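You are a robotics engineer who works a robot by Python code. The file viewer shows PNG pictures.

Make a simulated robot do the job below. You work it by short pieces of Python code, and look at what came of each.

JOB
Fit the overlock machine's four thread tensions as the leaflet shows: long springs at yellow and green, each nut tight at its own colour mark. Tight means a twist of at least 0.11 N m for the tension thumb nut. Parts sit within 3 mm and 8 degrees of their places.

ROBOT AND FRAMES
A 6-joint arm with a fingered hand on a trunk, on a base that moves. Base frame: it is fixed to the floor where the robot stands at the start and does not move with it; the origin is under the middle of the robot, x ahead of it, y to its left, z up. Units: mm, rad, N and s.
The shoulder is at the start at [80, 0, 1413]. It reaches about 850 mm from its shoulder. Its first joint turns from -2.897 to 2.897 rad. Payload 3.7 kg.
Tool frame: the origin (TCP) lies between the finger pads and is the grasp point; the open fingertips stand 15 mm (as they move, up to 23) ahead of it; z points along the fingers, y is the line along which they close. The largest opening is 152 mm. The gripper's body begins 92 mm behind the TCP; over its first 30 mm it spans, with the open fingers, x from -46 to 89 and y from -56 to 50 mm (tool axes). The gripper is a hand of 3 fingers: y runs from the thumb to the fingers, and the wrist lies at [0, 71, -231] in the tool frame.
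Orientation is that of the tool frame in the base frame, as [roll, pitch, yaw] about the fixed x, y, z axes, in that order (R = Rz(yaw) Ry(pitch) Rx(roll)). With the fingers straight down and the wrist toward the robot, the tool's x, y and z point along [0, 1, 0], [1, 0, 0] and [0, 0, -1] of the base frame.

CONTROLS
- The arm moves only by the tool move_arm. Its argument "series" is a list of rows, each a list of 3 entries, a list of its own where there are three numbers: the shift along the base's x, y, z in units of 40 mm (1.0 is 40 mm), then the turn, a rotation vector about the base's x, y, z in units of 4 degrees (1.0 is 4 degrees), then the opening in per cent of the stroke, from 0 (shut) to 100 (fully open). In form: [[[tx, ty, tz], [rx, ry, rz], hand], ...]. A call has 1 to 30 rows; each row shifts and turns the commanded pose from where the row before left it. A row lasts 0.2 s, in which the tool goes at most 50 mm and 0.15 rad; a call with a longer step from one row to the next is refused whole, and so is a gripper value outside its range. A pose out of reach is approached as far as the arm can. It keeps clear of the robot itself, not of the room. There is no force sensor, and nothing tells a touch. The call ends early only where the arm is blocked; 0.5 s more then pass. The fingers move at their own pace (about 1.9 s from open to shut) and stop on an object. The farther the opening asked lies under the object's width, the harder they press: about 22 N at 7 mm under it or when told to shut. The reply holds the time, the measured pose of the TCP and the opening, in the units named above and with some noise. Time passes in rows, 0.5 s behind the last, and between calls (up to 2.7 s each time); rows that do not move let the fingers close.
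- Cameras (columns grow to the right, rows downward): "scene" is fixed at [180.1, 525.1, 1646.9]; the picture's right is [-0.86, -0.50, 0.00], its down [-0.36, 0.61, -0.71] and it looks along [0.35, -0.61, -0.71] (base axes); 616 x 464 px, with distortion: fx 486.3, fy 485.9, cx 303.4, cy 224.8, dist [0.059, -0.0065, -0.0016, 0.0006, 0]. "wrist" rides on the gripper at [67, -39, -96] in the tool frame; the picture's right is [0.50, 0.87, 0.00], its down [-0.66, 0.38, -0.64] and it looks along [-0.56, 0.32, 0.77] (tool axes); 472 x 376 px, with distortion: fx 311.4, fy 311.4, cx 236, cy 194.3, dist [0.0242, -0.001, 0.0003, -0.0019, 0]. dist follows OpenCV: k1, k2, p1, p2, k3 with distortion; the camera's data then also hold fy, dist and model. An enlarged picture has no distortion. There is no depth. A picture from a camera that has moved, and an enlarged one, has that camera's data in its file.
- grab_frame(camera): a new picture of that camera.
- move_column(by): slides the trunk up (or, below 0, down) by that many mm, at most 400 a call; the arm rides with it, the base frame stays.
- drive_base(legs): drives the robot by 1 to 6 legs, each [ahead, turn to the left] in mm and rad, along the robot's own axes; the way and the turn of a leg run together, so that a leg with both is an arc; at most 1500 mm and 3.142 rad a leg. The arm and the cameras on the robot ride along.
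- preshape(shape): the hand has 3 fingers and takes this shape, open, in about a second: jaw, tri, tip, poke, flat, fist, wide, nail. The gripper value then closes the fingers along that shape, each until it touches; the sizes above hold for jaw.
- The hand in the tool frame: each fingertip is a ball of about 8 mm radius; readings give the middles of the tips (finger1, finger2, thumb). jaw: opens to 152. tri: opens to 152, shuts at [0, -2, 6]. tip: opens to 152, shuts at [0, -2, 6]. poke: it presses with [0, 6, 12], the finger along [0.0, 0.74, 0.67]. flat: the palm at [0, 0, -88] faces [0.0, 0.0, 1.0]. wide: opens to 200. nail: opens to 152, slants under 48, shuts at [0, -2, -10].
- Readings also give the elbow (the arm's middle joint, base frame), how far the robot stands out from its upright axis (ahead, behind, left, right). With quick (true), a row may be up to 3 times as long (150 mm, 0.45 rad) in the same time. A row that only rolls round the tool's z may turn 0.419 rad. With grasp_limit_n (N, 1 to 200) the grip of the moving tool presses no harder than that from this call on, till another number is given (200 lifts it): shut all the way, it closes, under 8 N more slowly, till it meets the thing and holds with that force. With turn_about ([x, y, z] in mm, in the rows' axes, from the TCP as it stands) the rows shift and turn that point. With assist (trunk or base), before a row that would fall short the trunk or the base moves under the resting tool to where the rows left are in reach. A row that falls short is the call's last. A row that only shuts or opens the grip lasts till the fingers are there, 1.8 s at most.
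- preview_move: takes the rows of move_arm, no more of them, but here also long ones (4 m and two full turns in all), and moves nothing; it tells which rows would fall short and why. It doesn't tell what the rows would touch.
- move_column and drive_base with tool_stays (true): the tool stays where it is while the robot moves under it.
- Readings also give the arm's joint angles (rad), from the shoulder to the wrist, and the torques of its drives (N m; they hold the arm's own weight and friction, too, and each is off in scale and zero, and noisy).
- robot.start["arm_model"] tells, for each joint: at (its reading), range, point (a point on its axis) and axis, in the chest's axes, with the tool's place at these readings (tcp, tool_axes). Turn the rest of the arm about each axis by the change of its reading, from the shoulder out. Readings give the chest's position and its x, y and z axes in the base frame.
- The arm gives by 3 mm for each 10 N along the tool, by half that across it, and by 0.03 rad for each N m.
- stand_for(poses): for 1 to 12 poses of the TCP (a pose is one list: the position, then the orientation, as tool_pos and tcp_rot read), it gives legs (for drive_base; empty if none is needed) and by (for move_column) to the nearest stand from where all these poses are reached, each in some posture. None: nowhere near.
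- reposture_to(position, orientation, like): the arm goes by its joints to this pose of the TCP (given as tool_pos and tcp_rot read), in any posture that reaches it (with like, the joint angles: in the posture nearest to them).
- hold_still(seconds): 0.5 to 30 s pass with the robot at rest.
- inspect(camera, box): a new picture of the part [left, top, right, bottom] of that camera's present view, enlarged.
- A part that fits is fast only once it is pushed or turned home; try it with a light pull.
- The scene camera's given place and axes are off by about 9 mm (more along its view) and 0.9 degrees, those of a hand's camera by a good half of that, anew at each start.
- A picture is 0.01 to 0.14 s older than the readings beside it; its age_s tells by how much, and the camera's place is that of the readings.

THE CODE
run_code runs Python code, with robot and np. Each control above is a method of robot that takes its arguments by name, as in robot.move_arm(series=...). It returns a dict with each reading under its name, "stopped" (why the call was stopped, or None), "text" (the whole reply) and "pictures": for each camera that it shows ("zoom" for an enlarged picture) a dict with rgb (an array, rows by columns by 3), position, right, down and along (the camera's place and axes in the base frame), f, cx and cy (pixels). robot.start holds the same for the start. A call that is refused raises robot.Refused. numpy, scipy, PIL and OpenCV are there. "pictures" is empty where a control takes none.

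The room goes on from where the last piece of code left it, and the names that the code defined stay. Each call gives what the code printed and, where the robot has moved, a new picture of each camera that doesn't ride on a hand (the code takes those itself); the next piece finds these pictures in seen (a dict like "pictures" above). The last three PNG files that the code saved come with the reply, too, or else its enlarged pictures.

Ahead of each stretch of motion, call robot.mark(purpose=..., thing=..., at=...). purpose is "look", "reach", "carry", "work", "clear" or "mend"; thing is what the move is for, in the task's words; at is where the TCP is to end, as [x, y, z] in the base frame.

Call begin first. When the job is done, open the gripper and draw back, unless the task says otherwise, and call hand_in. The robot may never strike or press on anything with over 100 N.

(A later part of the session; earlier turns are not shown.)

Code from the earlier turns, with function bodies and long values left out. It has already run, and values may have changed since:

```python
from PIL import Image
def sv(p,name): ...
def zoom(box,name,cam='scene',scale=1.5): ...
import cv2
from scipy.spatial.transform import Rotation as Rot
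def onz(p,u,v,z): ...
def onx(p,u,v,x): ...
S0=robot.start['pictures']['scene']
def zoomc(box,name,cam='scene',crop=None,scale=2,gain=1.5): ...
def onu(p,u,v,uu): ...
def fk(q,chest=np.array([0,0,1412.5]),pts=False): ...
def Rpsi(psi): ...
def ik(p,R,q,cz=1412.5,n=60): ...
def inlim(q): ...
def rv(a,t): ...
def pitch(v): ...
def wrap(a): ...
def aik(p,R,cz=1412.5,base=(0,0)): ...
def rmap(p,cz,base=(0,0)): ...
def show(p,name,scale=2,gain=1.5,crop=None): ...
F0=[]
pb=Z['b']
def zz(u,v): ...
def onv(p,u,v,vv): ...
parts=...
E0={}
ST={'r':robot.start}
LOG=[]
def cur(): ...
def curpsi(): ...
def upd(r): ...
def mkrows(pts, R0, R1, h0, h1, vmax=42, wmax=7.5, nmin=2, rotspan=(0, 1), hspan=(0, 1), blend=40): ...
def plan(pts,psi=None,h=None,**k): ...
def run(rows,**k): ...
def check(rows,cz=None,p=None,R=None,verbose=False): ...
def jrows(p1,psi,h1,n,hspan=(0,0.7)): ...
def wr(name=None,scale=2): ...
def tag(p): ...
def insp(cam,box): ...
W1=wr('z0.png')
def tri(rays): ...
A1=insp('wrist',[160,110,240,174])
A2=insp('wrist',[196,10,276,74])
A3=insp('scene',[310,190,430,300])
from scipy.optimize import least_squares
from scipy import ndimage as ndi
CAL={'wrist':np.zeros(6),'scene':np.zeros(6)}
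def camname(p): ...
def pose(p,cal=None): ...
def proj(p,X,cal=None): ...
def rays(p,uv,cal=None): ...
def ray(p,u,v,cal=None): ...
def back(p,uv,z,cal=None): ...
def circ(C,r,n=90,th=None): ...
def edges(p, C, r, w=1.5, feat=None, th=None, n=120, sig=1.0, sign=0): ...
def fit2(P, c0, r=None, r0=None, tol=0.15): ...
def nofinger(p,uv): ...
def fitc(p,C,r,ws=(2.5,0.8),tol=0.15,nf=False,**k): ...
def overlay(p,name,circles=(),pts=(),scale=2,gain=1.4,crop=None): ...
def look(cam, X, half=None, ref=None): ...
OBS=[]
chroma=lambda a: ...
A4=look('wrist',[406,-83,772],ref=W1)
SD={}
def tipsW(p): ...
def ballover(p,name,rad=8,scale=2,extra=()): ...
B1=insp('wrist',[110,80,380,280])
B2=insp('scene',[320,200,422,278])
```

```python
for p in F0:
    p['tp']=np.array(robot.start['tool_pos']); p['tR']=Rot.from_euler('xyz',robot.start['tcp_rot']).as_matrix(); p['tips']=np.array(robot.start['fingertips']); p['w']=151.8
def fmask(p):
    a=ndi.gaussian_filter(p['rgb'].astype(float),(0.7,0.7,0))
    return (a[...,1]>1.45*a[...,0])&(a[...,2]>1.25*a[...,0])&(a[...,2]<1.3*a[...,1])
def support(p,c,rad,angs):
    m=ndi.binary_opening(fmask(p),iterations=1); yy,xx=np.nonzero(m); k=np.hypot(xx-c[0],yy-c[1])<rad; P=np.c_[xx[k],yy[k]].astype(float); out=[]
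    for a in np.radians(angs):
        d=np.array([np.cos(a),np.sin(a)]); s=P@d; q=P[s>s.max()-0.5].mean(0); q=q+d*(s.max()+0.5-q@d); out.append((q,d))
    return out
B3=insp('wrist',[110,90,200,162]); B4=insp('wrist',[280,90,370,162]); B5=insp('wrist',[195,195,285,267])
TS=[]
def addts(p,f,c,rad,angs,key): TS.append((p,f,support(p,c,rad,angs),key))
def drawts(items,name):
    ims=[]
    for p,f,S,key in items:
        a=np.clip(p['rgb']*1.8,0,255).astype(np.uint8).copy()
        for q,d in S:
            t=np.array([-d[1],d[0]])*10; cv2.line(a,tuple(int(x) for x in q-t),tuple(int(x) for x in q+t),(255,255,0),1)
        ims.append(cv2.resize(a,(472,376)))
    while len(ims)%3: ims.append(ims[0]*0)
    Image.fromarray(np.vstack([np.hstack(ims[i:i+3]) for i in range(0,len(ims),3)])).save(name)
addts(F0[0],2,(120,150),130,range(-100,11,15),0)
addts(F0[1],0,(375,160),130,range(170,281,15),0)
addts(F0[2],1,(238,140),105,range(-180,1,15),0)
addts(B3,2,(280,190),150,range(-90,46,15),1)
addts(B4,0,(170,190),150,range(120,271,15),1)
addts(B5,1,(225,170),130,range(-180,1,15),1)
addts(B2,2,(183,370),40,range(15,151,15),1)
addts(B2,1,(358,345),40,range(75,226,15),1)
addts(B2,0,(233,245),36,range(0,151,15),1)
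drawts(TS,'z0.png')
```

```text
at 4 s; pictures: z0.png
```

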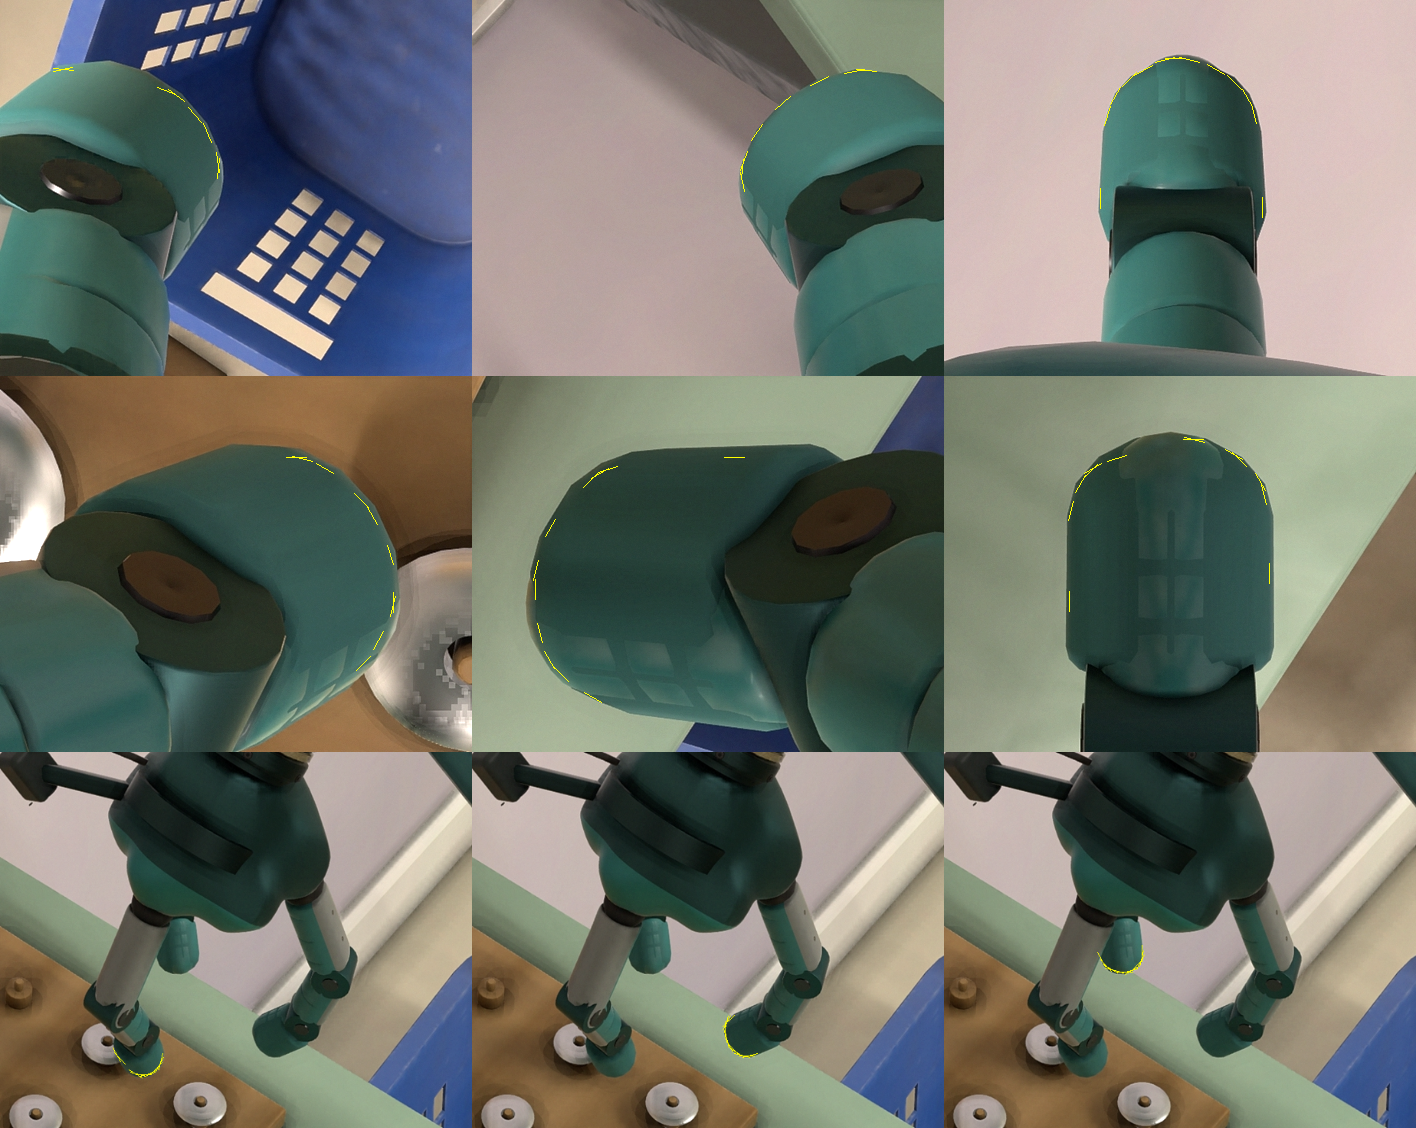

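```python
def refine_sup(p,S,mx):
    a=ndi.gaussian_filter(np.sqrt(p['rgb'].astype(float)+4)*16,(0.8,0.8,0)); out=[]
    for q,d in S:
        t=np.array([-d[1],d[0]]); best=[]
        for s in np.linspace(-mx*1.5,mx*1.5,13):
            tt=np.arange(-3,mx,0.25); P=q+t*s+np.outer(tt,d)
            v=np.stack([ndi.map_coordinates(a[...,c],[P[:,1],P[:,0]],order=1,mode='nearest') for c in range(3)],1)
            g=np.linalg.norm(np.gradient(v,axis=0),axis=1); i=np.argmax(g); best.append((tt[i],s,g[i]))
        best=np.array(best); best=best[best[:,2]>0.5*np.median(best[:,2])]
        j=np.argsort(best[:,0])[-2]
        out.append((q+t*best[j,1]+d*best[j,0],d))
    return out
TS2=[(p,f,refine_sup(p,S,16 if camname(p)=='wrist' else 3),key) for p,f,S,key in TS]
drawts(TS2,'z0.png')
FA=np.radians([30,150,270])
def tipres(item,cal,shape,al):
    p,f,S,key=item; lam,mu,Rr,e=shape
    rad=np.array([np.cos(FA[f]),np.sin(FA[f]),0]); ez=np.array([0,0,1.])
    a=ez*np.cos(al)-rad*np.sin(al); b=-rad*np.cos(al)-ez*np.sin(al)
    rho=np.hypot(p['tips'][:,0],p['tips'][:,1]).mean(); t=rad*rho+ez*p['tips'][:,2].mean()
    c=p['tp']+p['tR']@(t+a*lam+b*mu); a=p['tR']@a; res=[]
    for q,d in S:
        o,D=rays(p,[q,q+np.array([-d[1],d[0]])*5,q+d*5],cal); n=np.cross(D[0],D[1]); n/=np.linalg.norm(n); n*=np.sign(n@D[2])
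        if n@a<-0.03: res.append(0.); continue
        res.append(n@(c-o)+(Rr-e)*np.linalg.norm(n-(n@a)*a)+e)
    return np.array(res)
def cres(p,uv,C,r,cal): return np.linalg.norm(back(p,uv,C[2],cal)[:,:2]-C[:2],axis=1)-r
def ba0(x):
    cal={'wrist':x[0:6],'scene':x[6:12]}; shape=x[12:16]; als=x[16:18]; zd,rd=x[18:20]; XY=x[20:].reshape(-1,2); R=[]
    R+=[x[0:3]/[4,4,12],x[3:6]/7,x[6:9]/[7,7,20],x[9:12]/12,[(shape[1])/1.0,(shape[0])/2,(shape[3]-7)/2,(als[0]-0.0)/0.3,(als[1]-0.7)/0.3]]
    # innermost and lowest point of the tip agree with an 8 mm ball
    for al in als:
        R.append([(shape[0]*np.cos(al)-shape[1]*np.sin(al)+(shape[2]-shape[3])*abs(np.sin(al))+shape[3]-8.5)/1.0])
    for it in TS2: R.append(tipres(it,cal,shape,als[it[3]])/0.6)
    for k,p,uv in OBS+list(SD.values()):
        i=int(k[1])-1; R.append(cres(p,uv[::4],np.r_[XY[i],zd],rd,cal)/(0.15 if camname(p)=='wrist' else 0.3))
    return np.concatenate(R)
x0=np.r_[-1.5,4,-15,0,0,0, np.zeros(6), 0,0,10,7, 0,0.7, 798,13, np.array([onz(pb,*zz(*parts[f'd{i}']),798)[:2] for i in range(1,9)]).ravel()]
s=least_squares(ba0,x0,loss='soft_l1'); x=s.x
sd=np.sqrt(np.diag(np.linalg.inv(s.jac.T@s.jac)))
print(x[:6],sd[:6]); print(x[6:12],sd[6:12]); print(x[12:20],sd[12:20]); print(x[20:].reshape(-1,2),sd[20:22])
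for it in TS2: print(tipres(it,{'wrist':x[:6],'scene':x[6:12]},x[12:16],x[16+it[3]]))
```

```text
[ -1.74   7.08 -15.88   7.35   2.57  -3.73] [0.48 0.62 1.85 2.74 3.   1.9 ]
[ 3.41 -1.03 21.3  -0.51  5.81  7.7 ] [ 3.48  3.2  12.82  2.86  2.92  2.2 ]
[ -2.15  -0.74  10.5    9.64  -0.13   0.76 802.64  12.75] [0.79 0.75 0.25 0.94 0.3  0.24 0.75 0.16]
[[ 407.79 -141.8 ]
 [ 418.35  -85.82]
 [ 428.82  -29.92]
 [ 439.35   26.03]
 [ 462.81 -152.27]
 [ 473.32  -96.22]
 [ 483.77  -40.25]
 [ 494.34   15.68]] [0.25 0.28]
[-0.14  0.27  0.02  0.08  0.24  0.28  0.19  0.25]
[-0.21 -0.26 -0.12 -0.15 -0.05 -0.02  0.09  0.3 ]
[ 0.   -0.23 -0.29 -0.16  0.05 -0.23 -0.26 -0.03  0.42  0.36  0.32  0.46  0.  ]
[ 0.   -0.25 -0.18 -0.11 -0.11 -0.12 -0.04 -0.25 -0.05  0.17]
[ 0.3  -0.05 -0.12 -0.24 -0.1   0.17  0.13 -0.22 -0.3  -0.24 -0.43]
[ 0.18  0.3   0.09  0.19  0.25  0.16 -0.15 -0.06 -0.08 -0.33 -0.55 -0.43 -0.49]
[0.23 0.22 0.2  0.19 0.09 0.09 0.11 0.   0.   0.  ]
[-0.24 -0.1   0.01  0.29  0.37  0.39  0.43 -0.08 -0.02  0.    0.23]
[-0.12 -0.2  -0.18 -0.06  0.06 -0.09 -0.12  0.1  -0.07 -0.06  0.01]
at 4 s; pictures: z0.png
```

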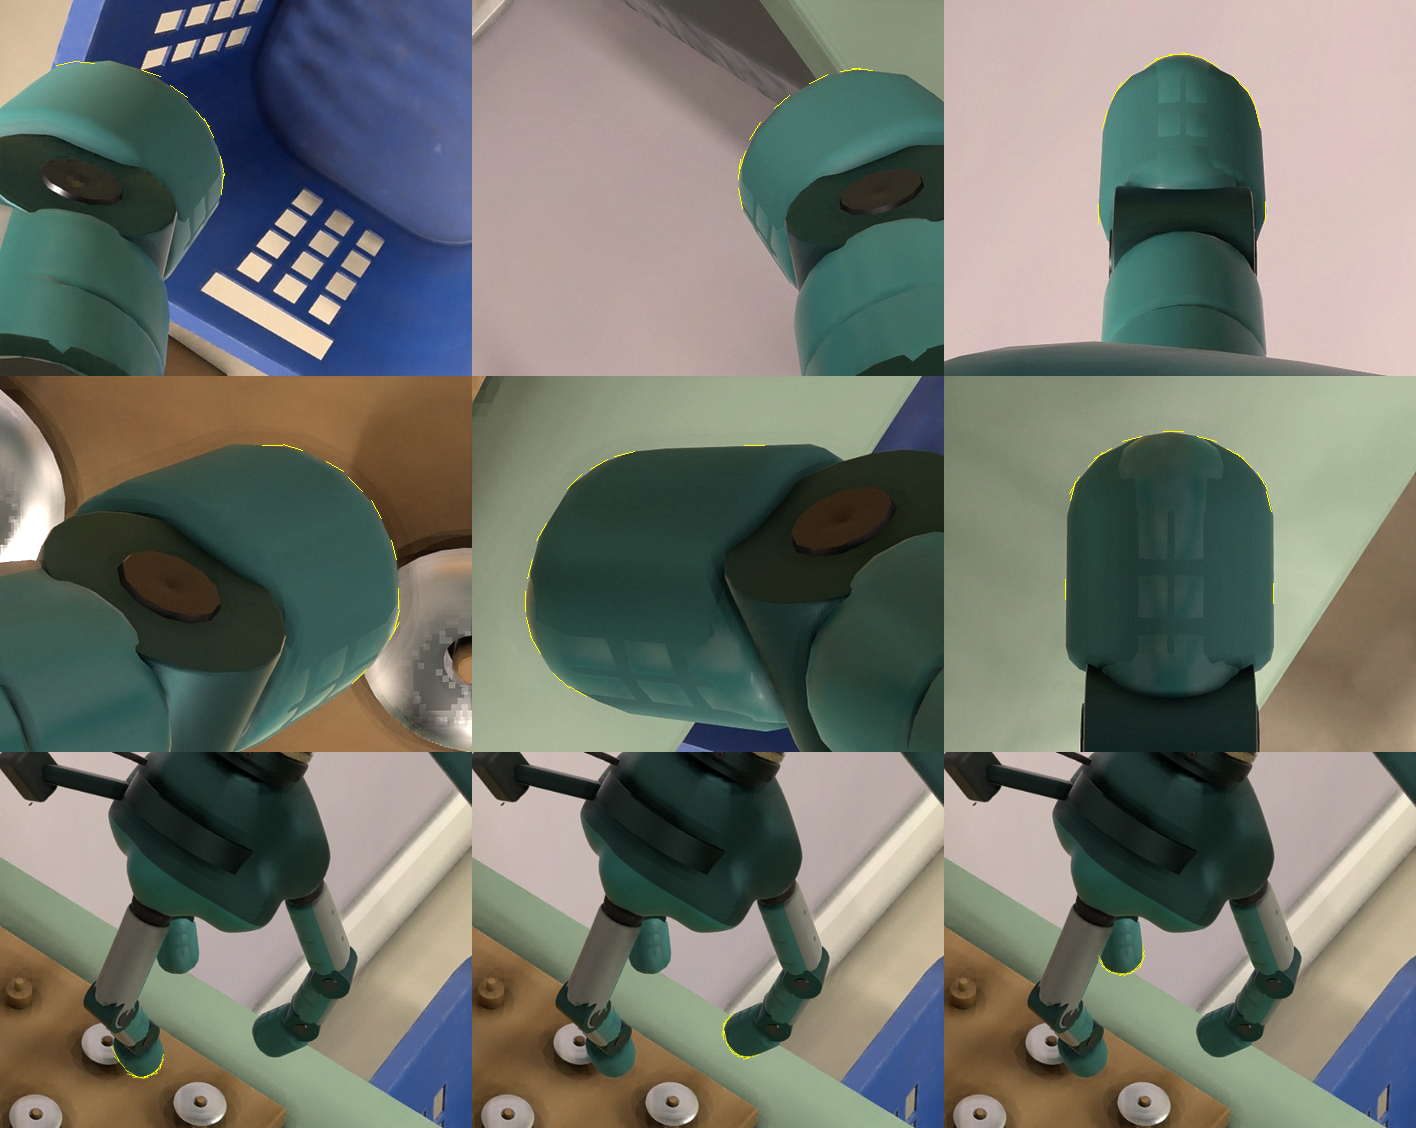

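```python
CAL['wrist']=x[:6].copy(); CAL['scene']=x[6:12].copy(); X0=x.copy()
D={f'd{i+1}':np.r_[x[20:].reshape(-1,2)[i],x[18]] for i in range(8)}
robot.mark(purpose='reach',thing='tension disc',at=[408,-142,808])
r=run(plan([[407.8,-141.8,821]],psi=-20,h=25,vmax=14)); print(r['fingertips'])
W2=wr('z0.png')
for k in ['d1','d5','d2']:
    p=look('wrist',D[k],ref=W2,half=50)
    try:
        C,rr,uv=fitc(p,D[k],12.75,nf=True); print(k,C,rr,len(uv),C-D[k]); 
        if len(uv)>50: OBS.append((k,p,uv))
        if k=='d1': overlay(p,'z1.png',[(C,rr)],[uv])
    except Exception as e: print(k,e)
B6=look('scene',cur()[0]); ballover(B6,'z2.png')
```

```text
t 5.2 pos [408.1, -141.8, 820.3] rot [3.142, 0.002, -0.356] w 35.8 cz 1412.5 stop None
[[16.3, 10.1, 3.9], [-17.7, 9.8, 4.2], [-0.2, -23.3, 4.3]]
d1 [ 408.52 -142.59  802.64] 12.800902848300236 107 [ 0.73 -0.79  0.  ]
d5 [ 463.83 -153.06  802.64] 12.837007401851414 94 [ 1.02 -0.78  0.  ]
d2 [419.15 -86.3  802.64] 12.796598594657917 107 [ 0.79 -0.48  0.  ]
at 5 s; pictures: scene, z0.png, z1.png, z2.png
```

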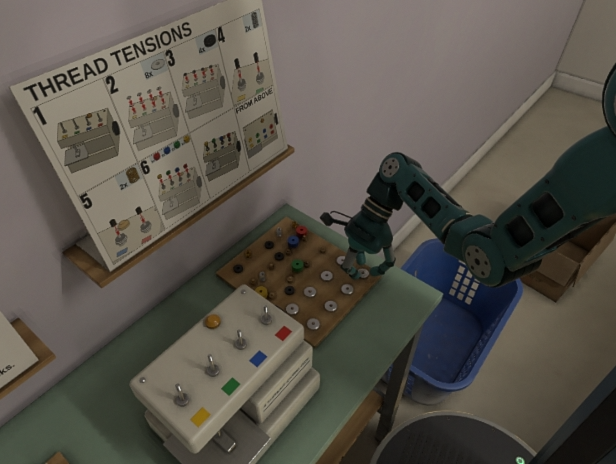

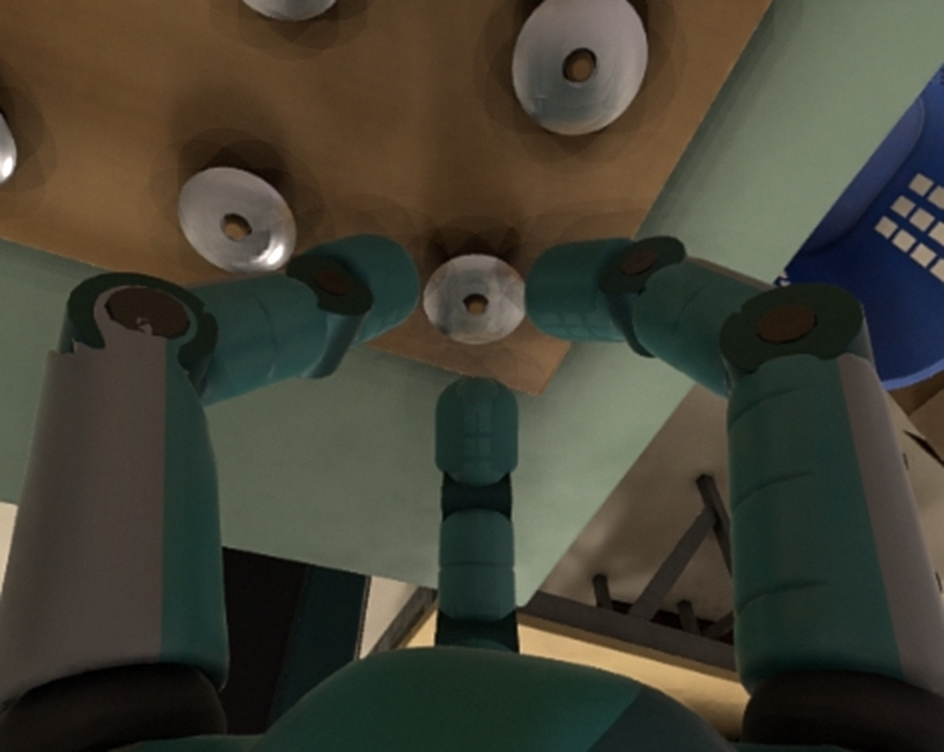

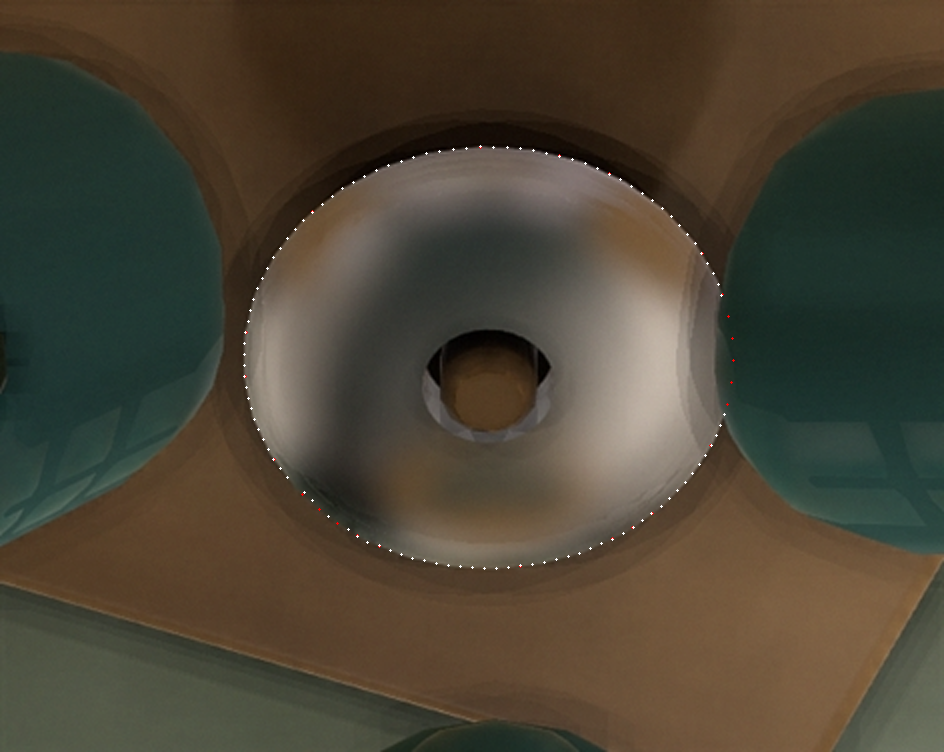

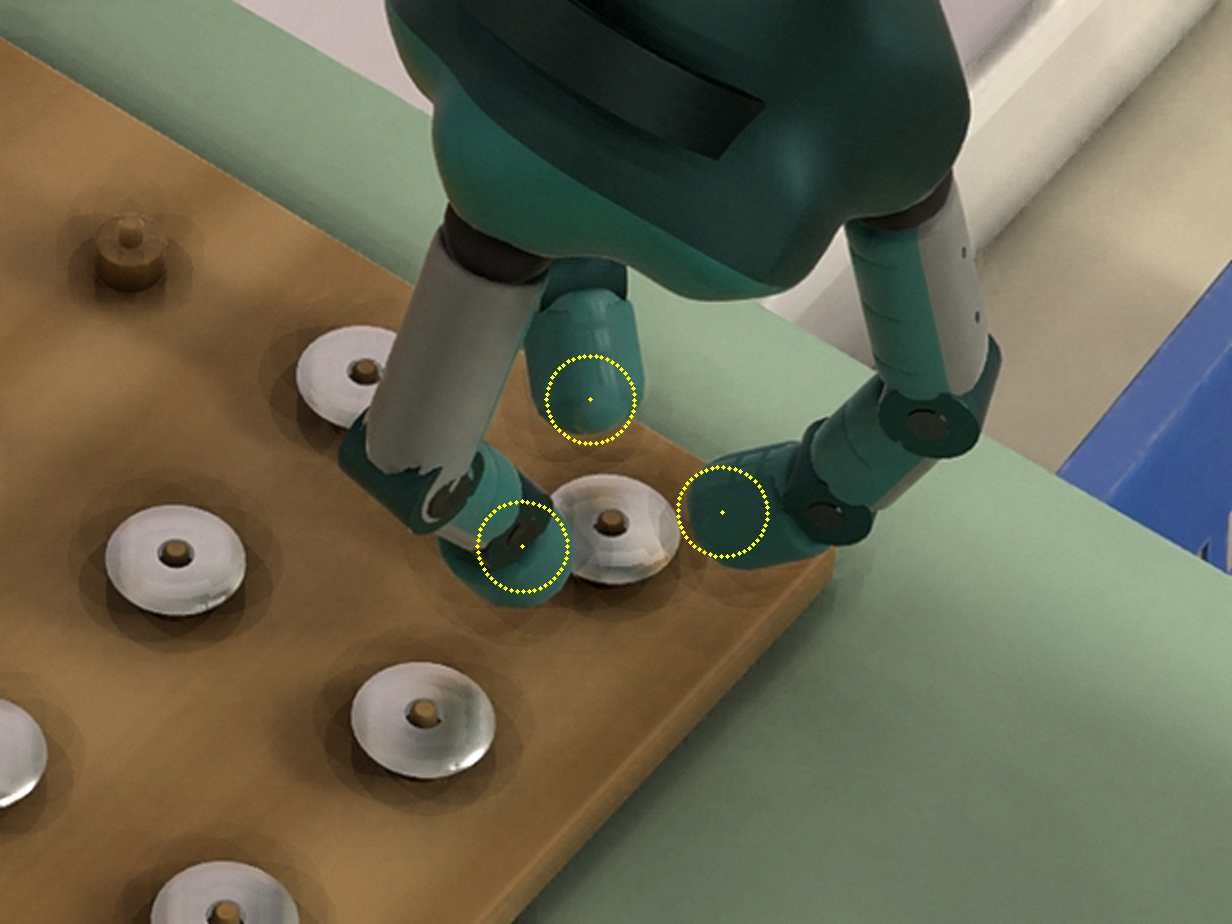

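```python
r=upd(robot.hold_still(seconds=0.5)); print(r['fingertips'])
B7=insp('wrist',[160,100,320,228]); ballover(B7,'z0.png',scale=2.5)
def circ3(T):
    a,b,c=np.array(T)[:,:2]; cc=np.linalg.solve(2*np.array([b-a,c-a]),[b@b-a@a,c@c-a@a]); return cc,np.linalg.norm(a-cc)
print(circ3(r['fingertips']))
```

```text
t 5.7 pos [408.1, -142.0, 820.4] rot [3.141, 0.001, -0.356] w 37.8 cz 1412.5 stop None
[[23.0, 13.1, 5.9], [-21.9, 12.9, 5.3], [-0.4, -27.5, 6.3]]
(array([ 0.61, -1.04]), np.float64(26.479134005113046))
at 6 s; pictures: scene, z0.png
```

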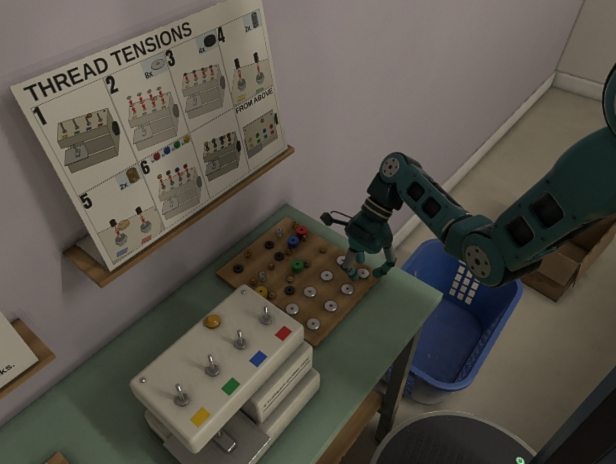

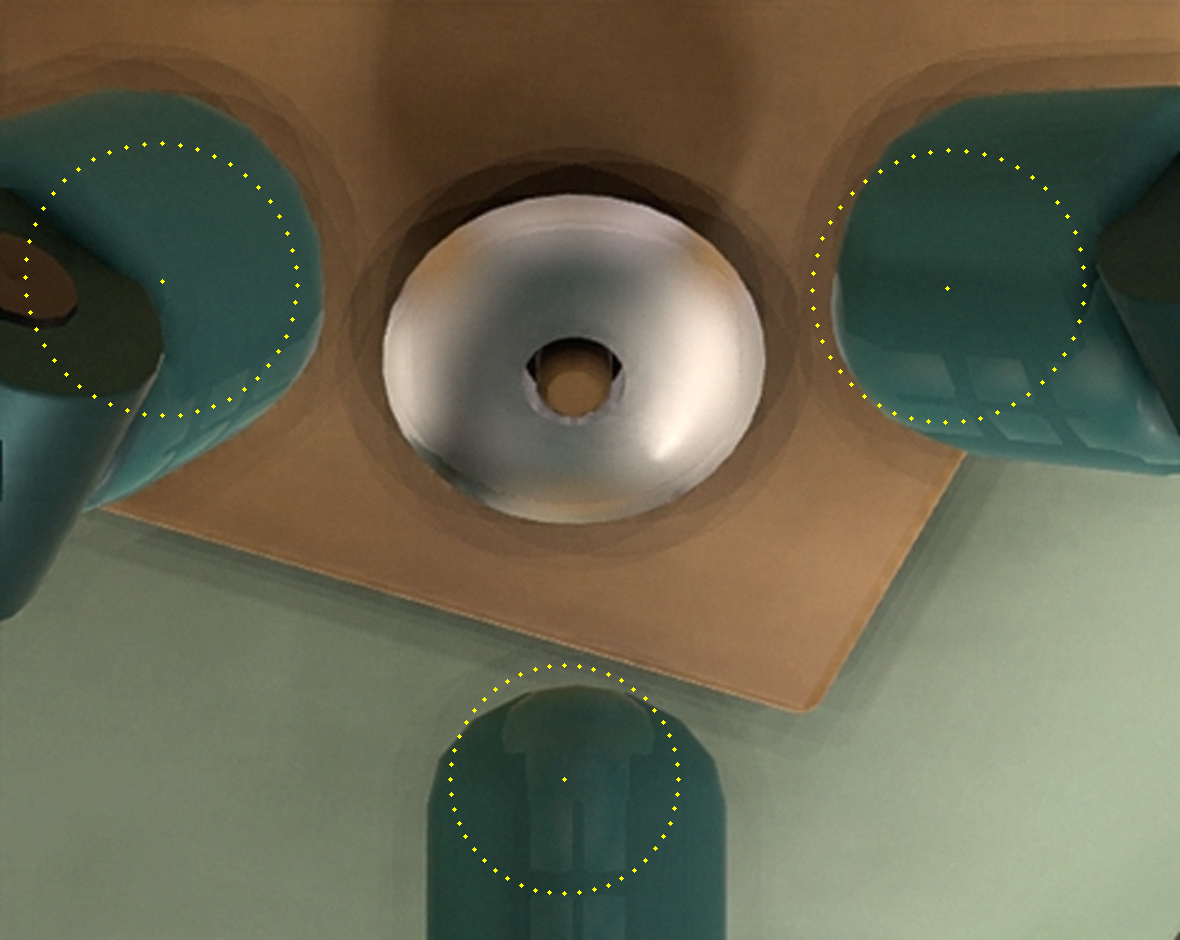

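```python
OBS=OBS[:3]
W2=wr()
for k in ['d1','d5','d2']:
    p=look('wrist',D[k],ref=W2,half=50); C,rr,uv=fitc(p,D[k],12.75,nf=True); print(k,C,rr,len(uv)); OBS.append((k,p,uv))
B8=look('scene',cur()[0]); B9=insp('wrist',[130,100,220,172]); B10=insp('wrist',[260,100,350,172]); B11=insp('wrist',[195,180,285,252])
TS=[]
def addts2(p,f,rad_mm,angs,key):
    T=tipsW(p)[f]; c=proj(p,T)[0]; o,R=pose(p); rad=rad_mm*p['f']/((T-o)@R[:,2])
    TS.append((p,f,refine_sup(p,support(p,c,rad,angs),16 if camname(p)=='wrist' else 3),key))
addts2(B9,2,14,range(-90,46,15),2); addts2(B10,0,14,range(120,256,15),2); addts2(B11,1,14,range(-180,1,15),2)
addts2(B8,2,14,range(30,136,15),2); addts2(B8,1,14,range(90,226,15),2); addts2(B8,0,14,range(0,151,15),2)
drawts(TS,'z0.png'); TS3=TS2+TS
def ba1(x):
    cal={'wrist':x[0:6],'scene':x[6:12]}; shape=x[12:16]; als=x[16:19]; zd,rd=x[19:21]; dp=x[21:24]; XY=x[24:].reshape(-1,2); R=[]
    R+=[x[0:3]/[4,4,12],x[3:6]/7,x[6:9]/[7,7,20],x[9:12]/12,[(shape[1])/1.0,(shape[0])/2,(shape[3]-7)/2,(als[0]-0.0)/0.3,(als[1]-0.7)/0.3,(als[2]-0.8)/0.3],dp/0.3]
    for al in als:
        R.append([(shape[0]*np.cos(al)-shape[1]*np.sin(al)+(shape[2]-shape[3])*abs(np.sin(al))+shape[3]-8.5)/1.0])
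    for it in TS3: R.append(tipres(it,cal,shape,als[it[3]])/0.6)
    for j,(k,p,uv) in enumerate(OBS+list(SD.values())):
        i=int(k[1])-1; R.append(cres(p,uv[::4],np.r_[XY[i],zd]+(dp if j<3 else 0),rd,cal)/(0.1 if camname(p)=='wrist' else 0.3))
    return np.concatenate(R)
s=least_squares(ba1,np.r_[X0[:18],0.8,X0[18:20],0,0,0,X0[20:]],loss='soft_l1'); x=s.x
sd=np.sqrt(np.diag(np.linalg.inv(s.jac.T@s.jac)))
print(x[:6],sd[:6]); print(x[6:12],sd[6:12]); print(x[12:24],sd[12:24]); print(x[24:].reshape(-1,2),sd[24:26])
```

```text
d1 [ 408.67 -142.67  802.64] 12.809648906183112 113
d5 [ 463.99 -153.14  802.64] 12.833724096528785 93
d2 [419.29 -86.37 802.64] 12.806701957292287 92
[ -1.99   7.22 -14.27   6.39   1.73  -3.17] [0.3  0.46 0.87 1.9  1.97 1.65]
[ 4.53 -1.84 30.44 -0.98  5.67  9.11] [3.14 2.9  6.13 2.71 2.87 2.06]
[ -2.28  -0.17  10.26   8.57  -0.27   0.55   0.83 803.39  12.64  -1.16   0.6   -0.41] [0.66 0.54 0.18 0.79 0.24 0.15 0.15 0.63 0.08 0.11 0.13 0.17]
[[ 408.46 -142.3 ]
 [ 418.99  -86.8 ]
 [ 429.45  -31.44]
 [ 439.95   24.  ]
 [ 463.   -152.69]
 [ 473.5   -97.2 ]
 [ 483.92  -41.75]
 [ 494.48   13.67]] [0.13 0.11]
at 6 s; pictures: z0.png
```

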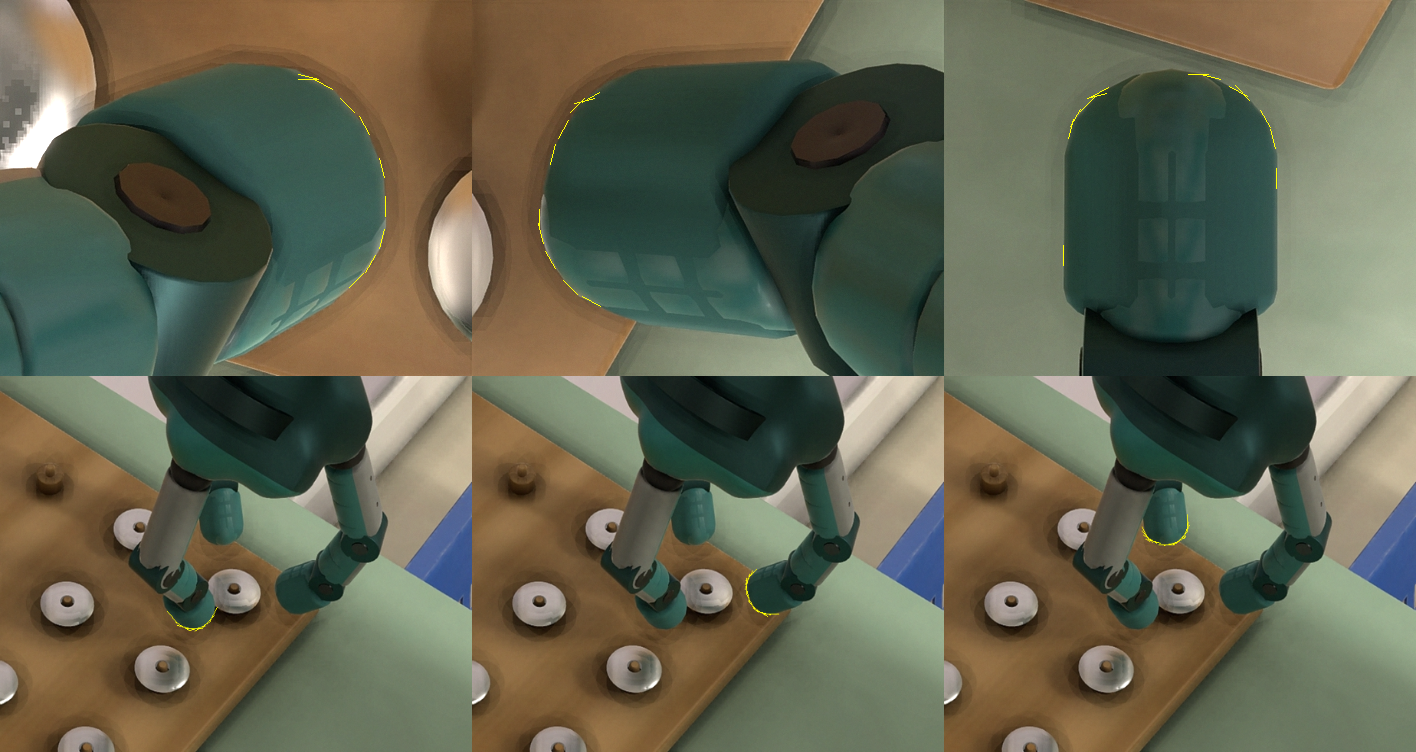

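```python
CAL['wrist']=x[:6].copy(); CAL['scene']=x[6:12].copy(); X1=x.copy()
D={f'd{i+1}':np.r_[x[24:].reshape(-1,2)[i],x[19]] for i in range(8)}
print('board corner',tri([ray(B7,809/2.5-.3,715/2.5-.3),ray(B2,744/2-.25,880/2-.25)]))
pp=look('scene',[520,-163,798]); show(pp,'z0.png',crop=(208,150,408,310),scale=5); print(pp['f'],pp['cx'],pp['cy'])
pm2=look('scene',[470,150,980]); show(pm2,'z1.png')
```

```text
board corner (array([ 373.7 , -167.55,  793.16]), [np.float64(0.20213584445649124), np.float64(0.20213584445660293)])
2915.7 196.5 82.8
at 6 s; pictures: z0.png, z1.png
```

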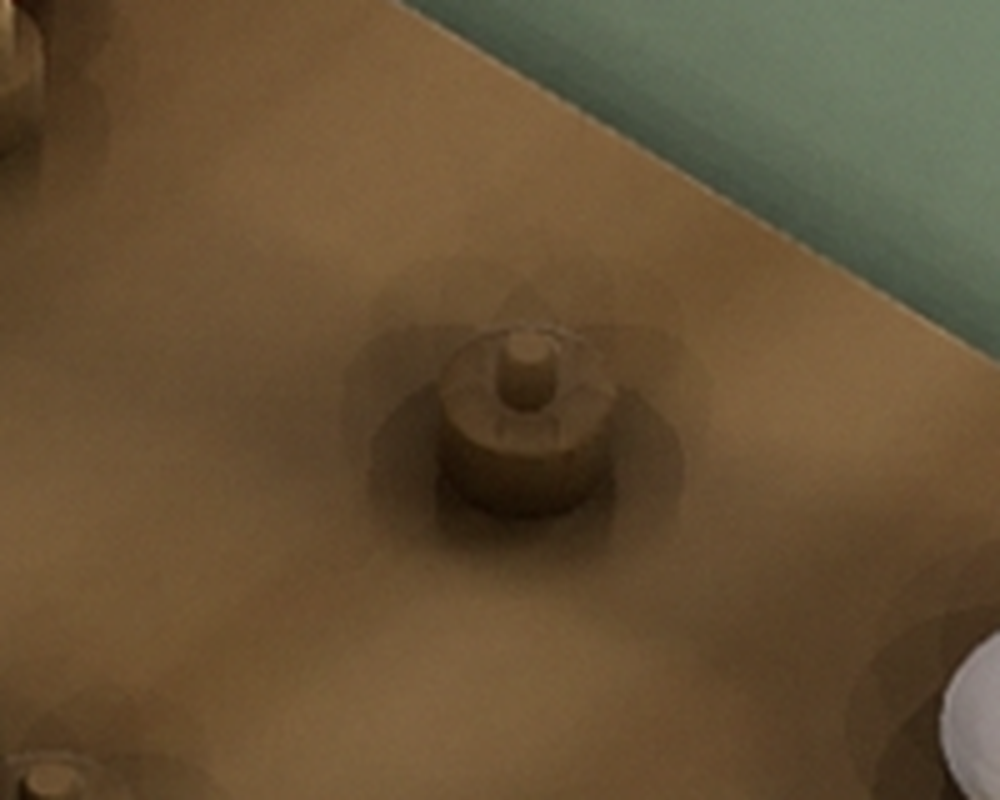

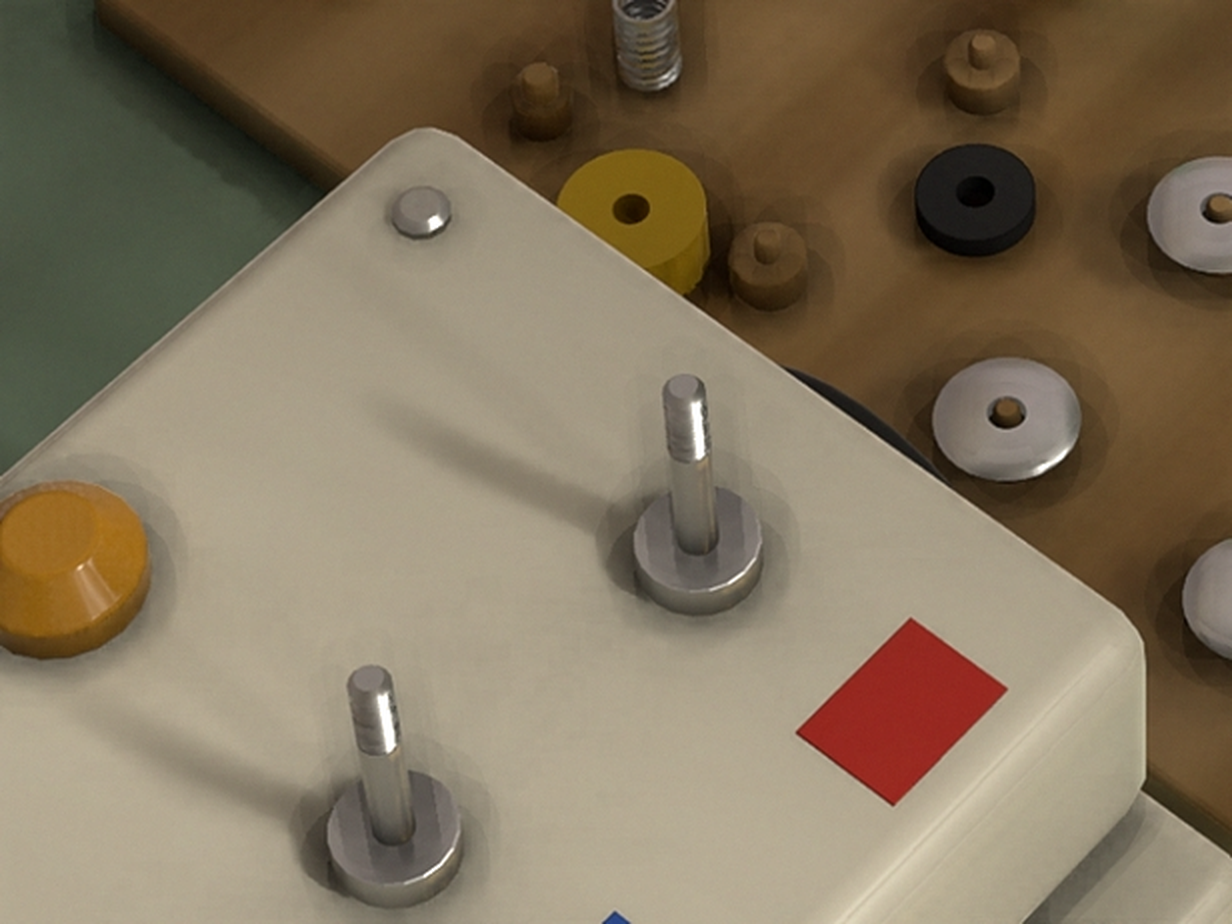

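```python
robot.mark(purpose='reach',thing='tension disc',at=[408.5,-142.4,809])
rows=plan([[408.5,-142.4,809.2]],psi=-20,vmax=8)
rows+=[[[0,0,0],[0,0,0],25],[[0,0,0],[0,0,0],0]]
r=run(rows,grasp_limit_n=6); print(r['fingertips'],circ3(r['fingertips']))
W3=wr()
p=look('wrist',cur()[0]-[0,0,6],ref=W3,half=55); C,rr,uv=fitc(p,D['d1'],12.64,nf=True); print(C,rr,len(uv)); overlay(p,'z0.png',[(C,rr)],[uv])
show(look('scene',cur()[0]),'z1.png')
```

```text
t 7.7 pos [408.4, -142.2, 810.9] rot [-3.141, 0.0, -0.344] w 20.7 cz 1412.5 stop None
[[15.6, 8.9, 6.0], [-16.6, 9.8, 5.9], [-0.4, -18.6, 6.0]] (array([-0.76,  0.01]), np.float64(18.6180393148966))
[ 409.31 -141.91  803.39] 12.43237146188149 60
at 8 s; pictures: scene, z0.png, z1.png
```

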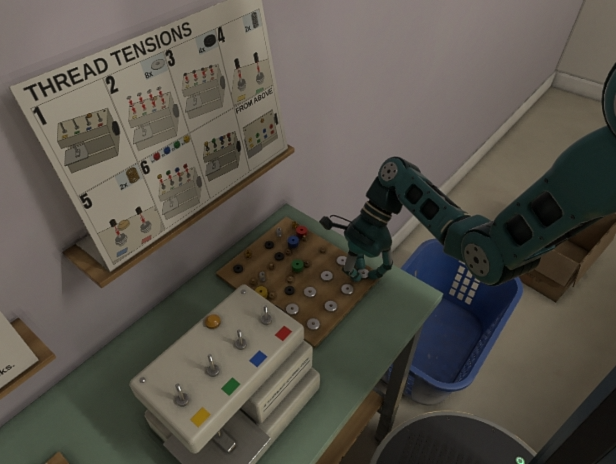

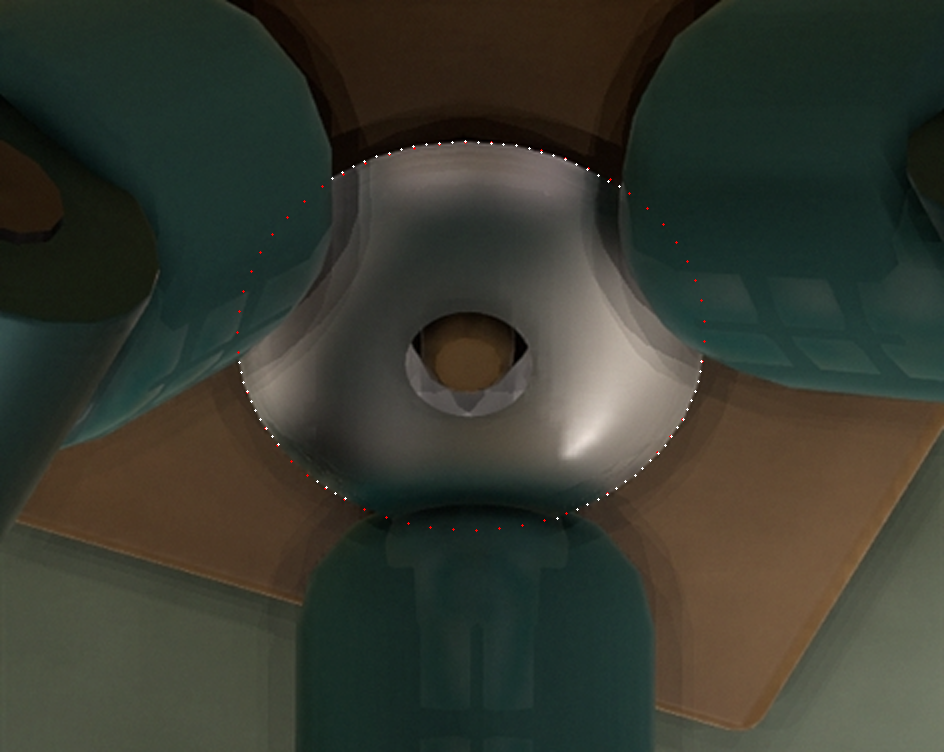

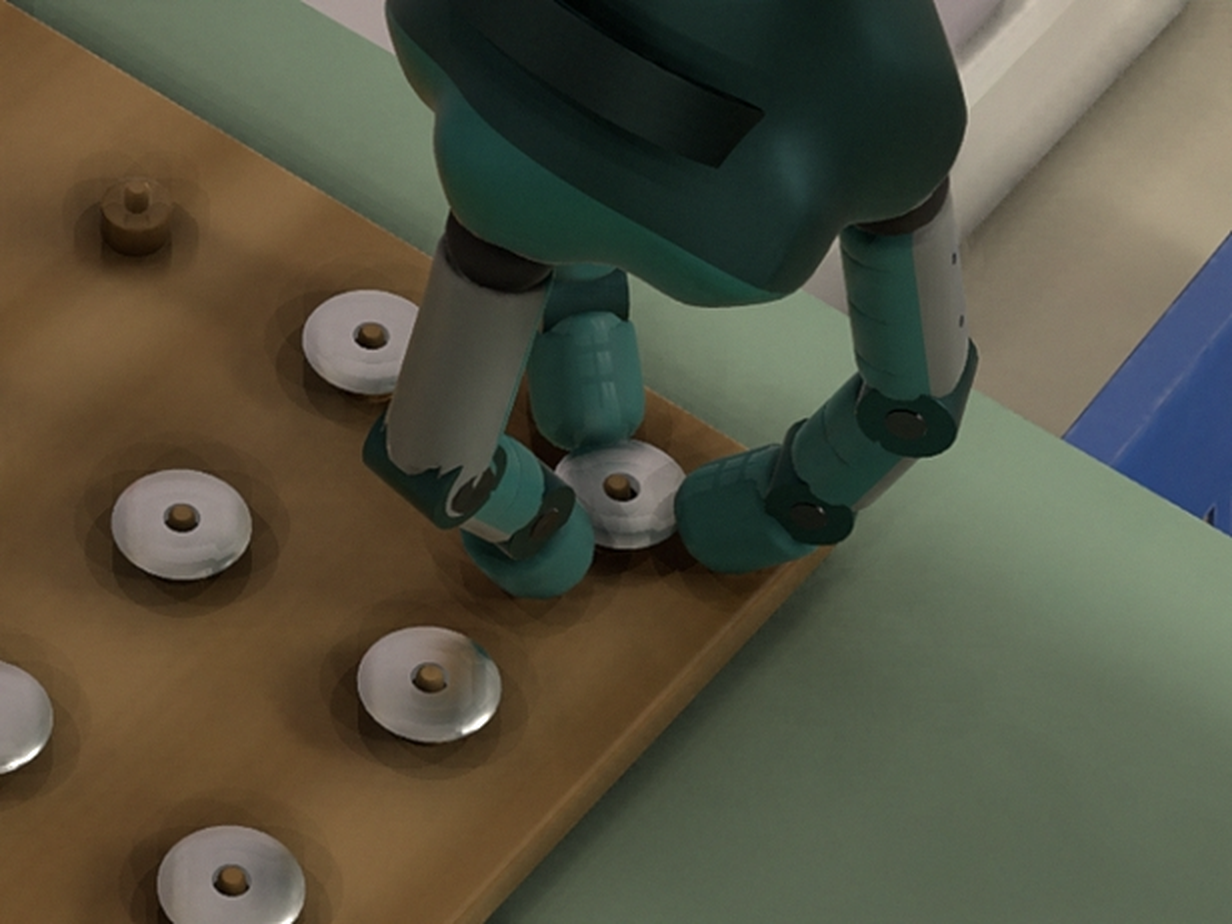

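```python
def fitz(p,C,r,**k):
    # known radius: height from apparent size
    C1,r1,uv=fitc(p,C,r,**k); o,_=pose(p); return o+(C1-o)*r/r1,uv
for k in ['d5','d2']:
    p=look('wrist',D[k],ref=W3,half=55); C,uv=fitz(p,D[k],12.64,nf=True); print(k,C,C-D[k],len(uv))
p=look('wrist',cur()[0]-[0,0,6],ref=W3,half=45); C,uv=fitz(p,D['d1'],12.64,nf=True,n=240); print('d1',C,C-D['d1'],len(uv),'tool',p['tR'].T@(C-p['tp']))
show(p,'z0.png',gain=2.2)
print(ST['r']['text'])
for r in LOG: print(r['joint torques'])
```

```text
d5 [ 463.42 -152.08  801.33] [ 0.42  0.61 -2.06] 102
d2 [419.16 -86.18 800.88] [ 0.17  0.62 -2.51] 108
d1 [ 407.98 -142.17  801.41] [-0.48  0.12 -1.99] 115 tool [-0.41  0.12  9.49]
time_s: 7.7
tool_pos: [408.4, -142.2, 810.9]
tcp_rot: [-3.141, 0.0, -0.344]
gripper_width: 20.7
shape: jaw
fingertips: [[15.6, 8.9, 6.0], [-16.6, 9.8, 5.9], [-0.4, -18.6, 6.0]]
joint angles: [0.602, 0.22, 0.0, 1.309, 0.679, -1.7, 1.346]
joint torques: [0.48, 9.56, 1.76, 5.1, 0.5, -0.29, 0.12]
elbow: [171.6, -61.0, 1088.1]
joints allow a turn about the tool's z of: [1.396, -0.698]
trunk travel left (down, up): [-773.0, 67.0]
robot x, y, heading: [1.9, 0.4, -0.001]
stands out: [516.0, 268.0, 304.0, 304.0]
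chest position: [0.1, -1.7, 1412.5]
chest axes: [[1.0, 0.0, -0.0002], [0.0, 1.0, 0.0], [0.0002, 0.0, 1.0]]
[1.06, 10.35, 1.62, 5.47, 0.7, -0.21, 0.0]
[0.83, 9.66, 1.73, 5.42, 0.65, -0.21, 0.0]
[0.38, 10.19, 1.75, 5.35, 0.65, -0.16, 0.04]
[0.48, 9.56, 1.76, 5.1, 0.5, -0.29, 0.12]
at 8 s; pictures: z0.png
```

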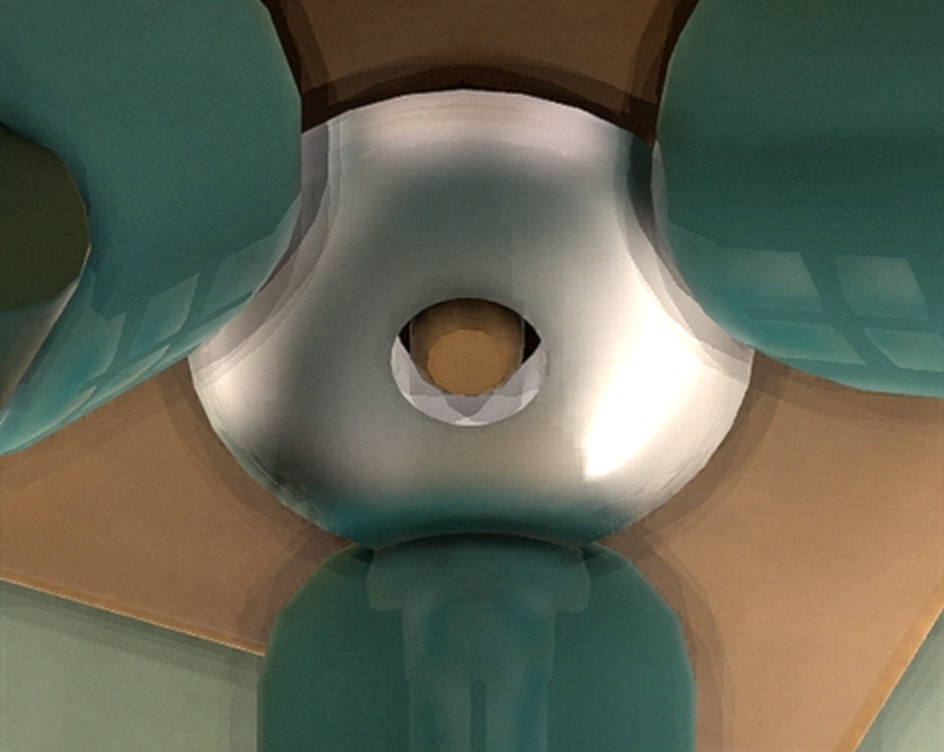

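```python
robot.mark(purpose='carry',thing='tension disc',at=[408.4,-142.2,816])
r=run([[[0,0,3/40],[0,0,0],0],[[0,0,3.5/40],[0,0,0],0]]); print(r['fingertips'],circ3(r['fingertips']),r['joint torques'])
W3=wr()
for k in ['d5','d2']:
    p=look('wrist',D[k],ref=W3,half=55); C,uv=fitz(p,D[k],12.64,nf=True); print(k,C,C-D[k],len(uv))
p=look('wrist',cur()[0]-[0,0,6],ref=W3,half=45); C,uv=fitz(p,cur()[0]-[0,0,9.5],12.64,nf=True,n=240); print('d1',C,C-D['d1'],len(uv),'tool',p['tR'].T@(C-p['tp']))
overlay(p,'z0.png',[(C,12.64)],[uv],gain=2)
```

```text
t 8.4 pos [409.9, -142.2, 816.0] rot [-3.141, 0.0, -0.346] w 20.7 cz 1412.5 stop None
[[14.8, 9.2, 5.3], [-16.6, 9.8, 5.9], [-0.4, -18.6, 6.0]] (array([-1.08, -0.17]), np.float64(18.442525692302343)) [0.6, 9.61, 1.65, 5.08, 0.68, -0.24, 0.07]
d5 [ 463.3  -154.23  802.7 ] [ 0.3  -1.53 -0.69] 100
d2 [419.05 -88.43 802.23] [ 0.05 -1.63 -1.16] 120
d1 [ 398.42 -144.59  793.07] [-10.04  -2.29 -10.33] 66 tool [-9.99  6.15 22.93]
at 8 s; pictures: scene, z0.png
```

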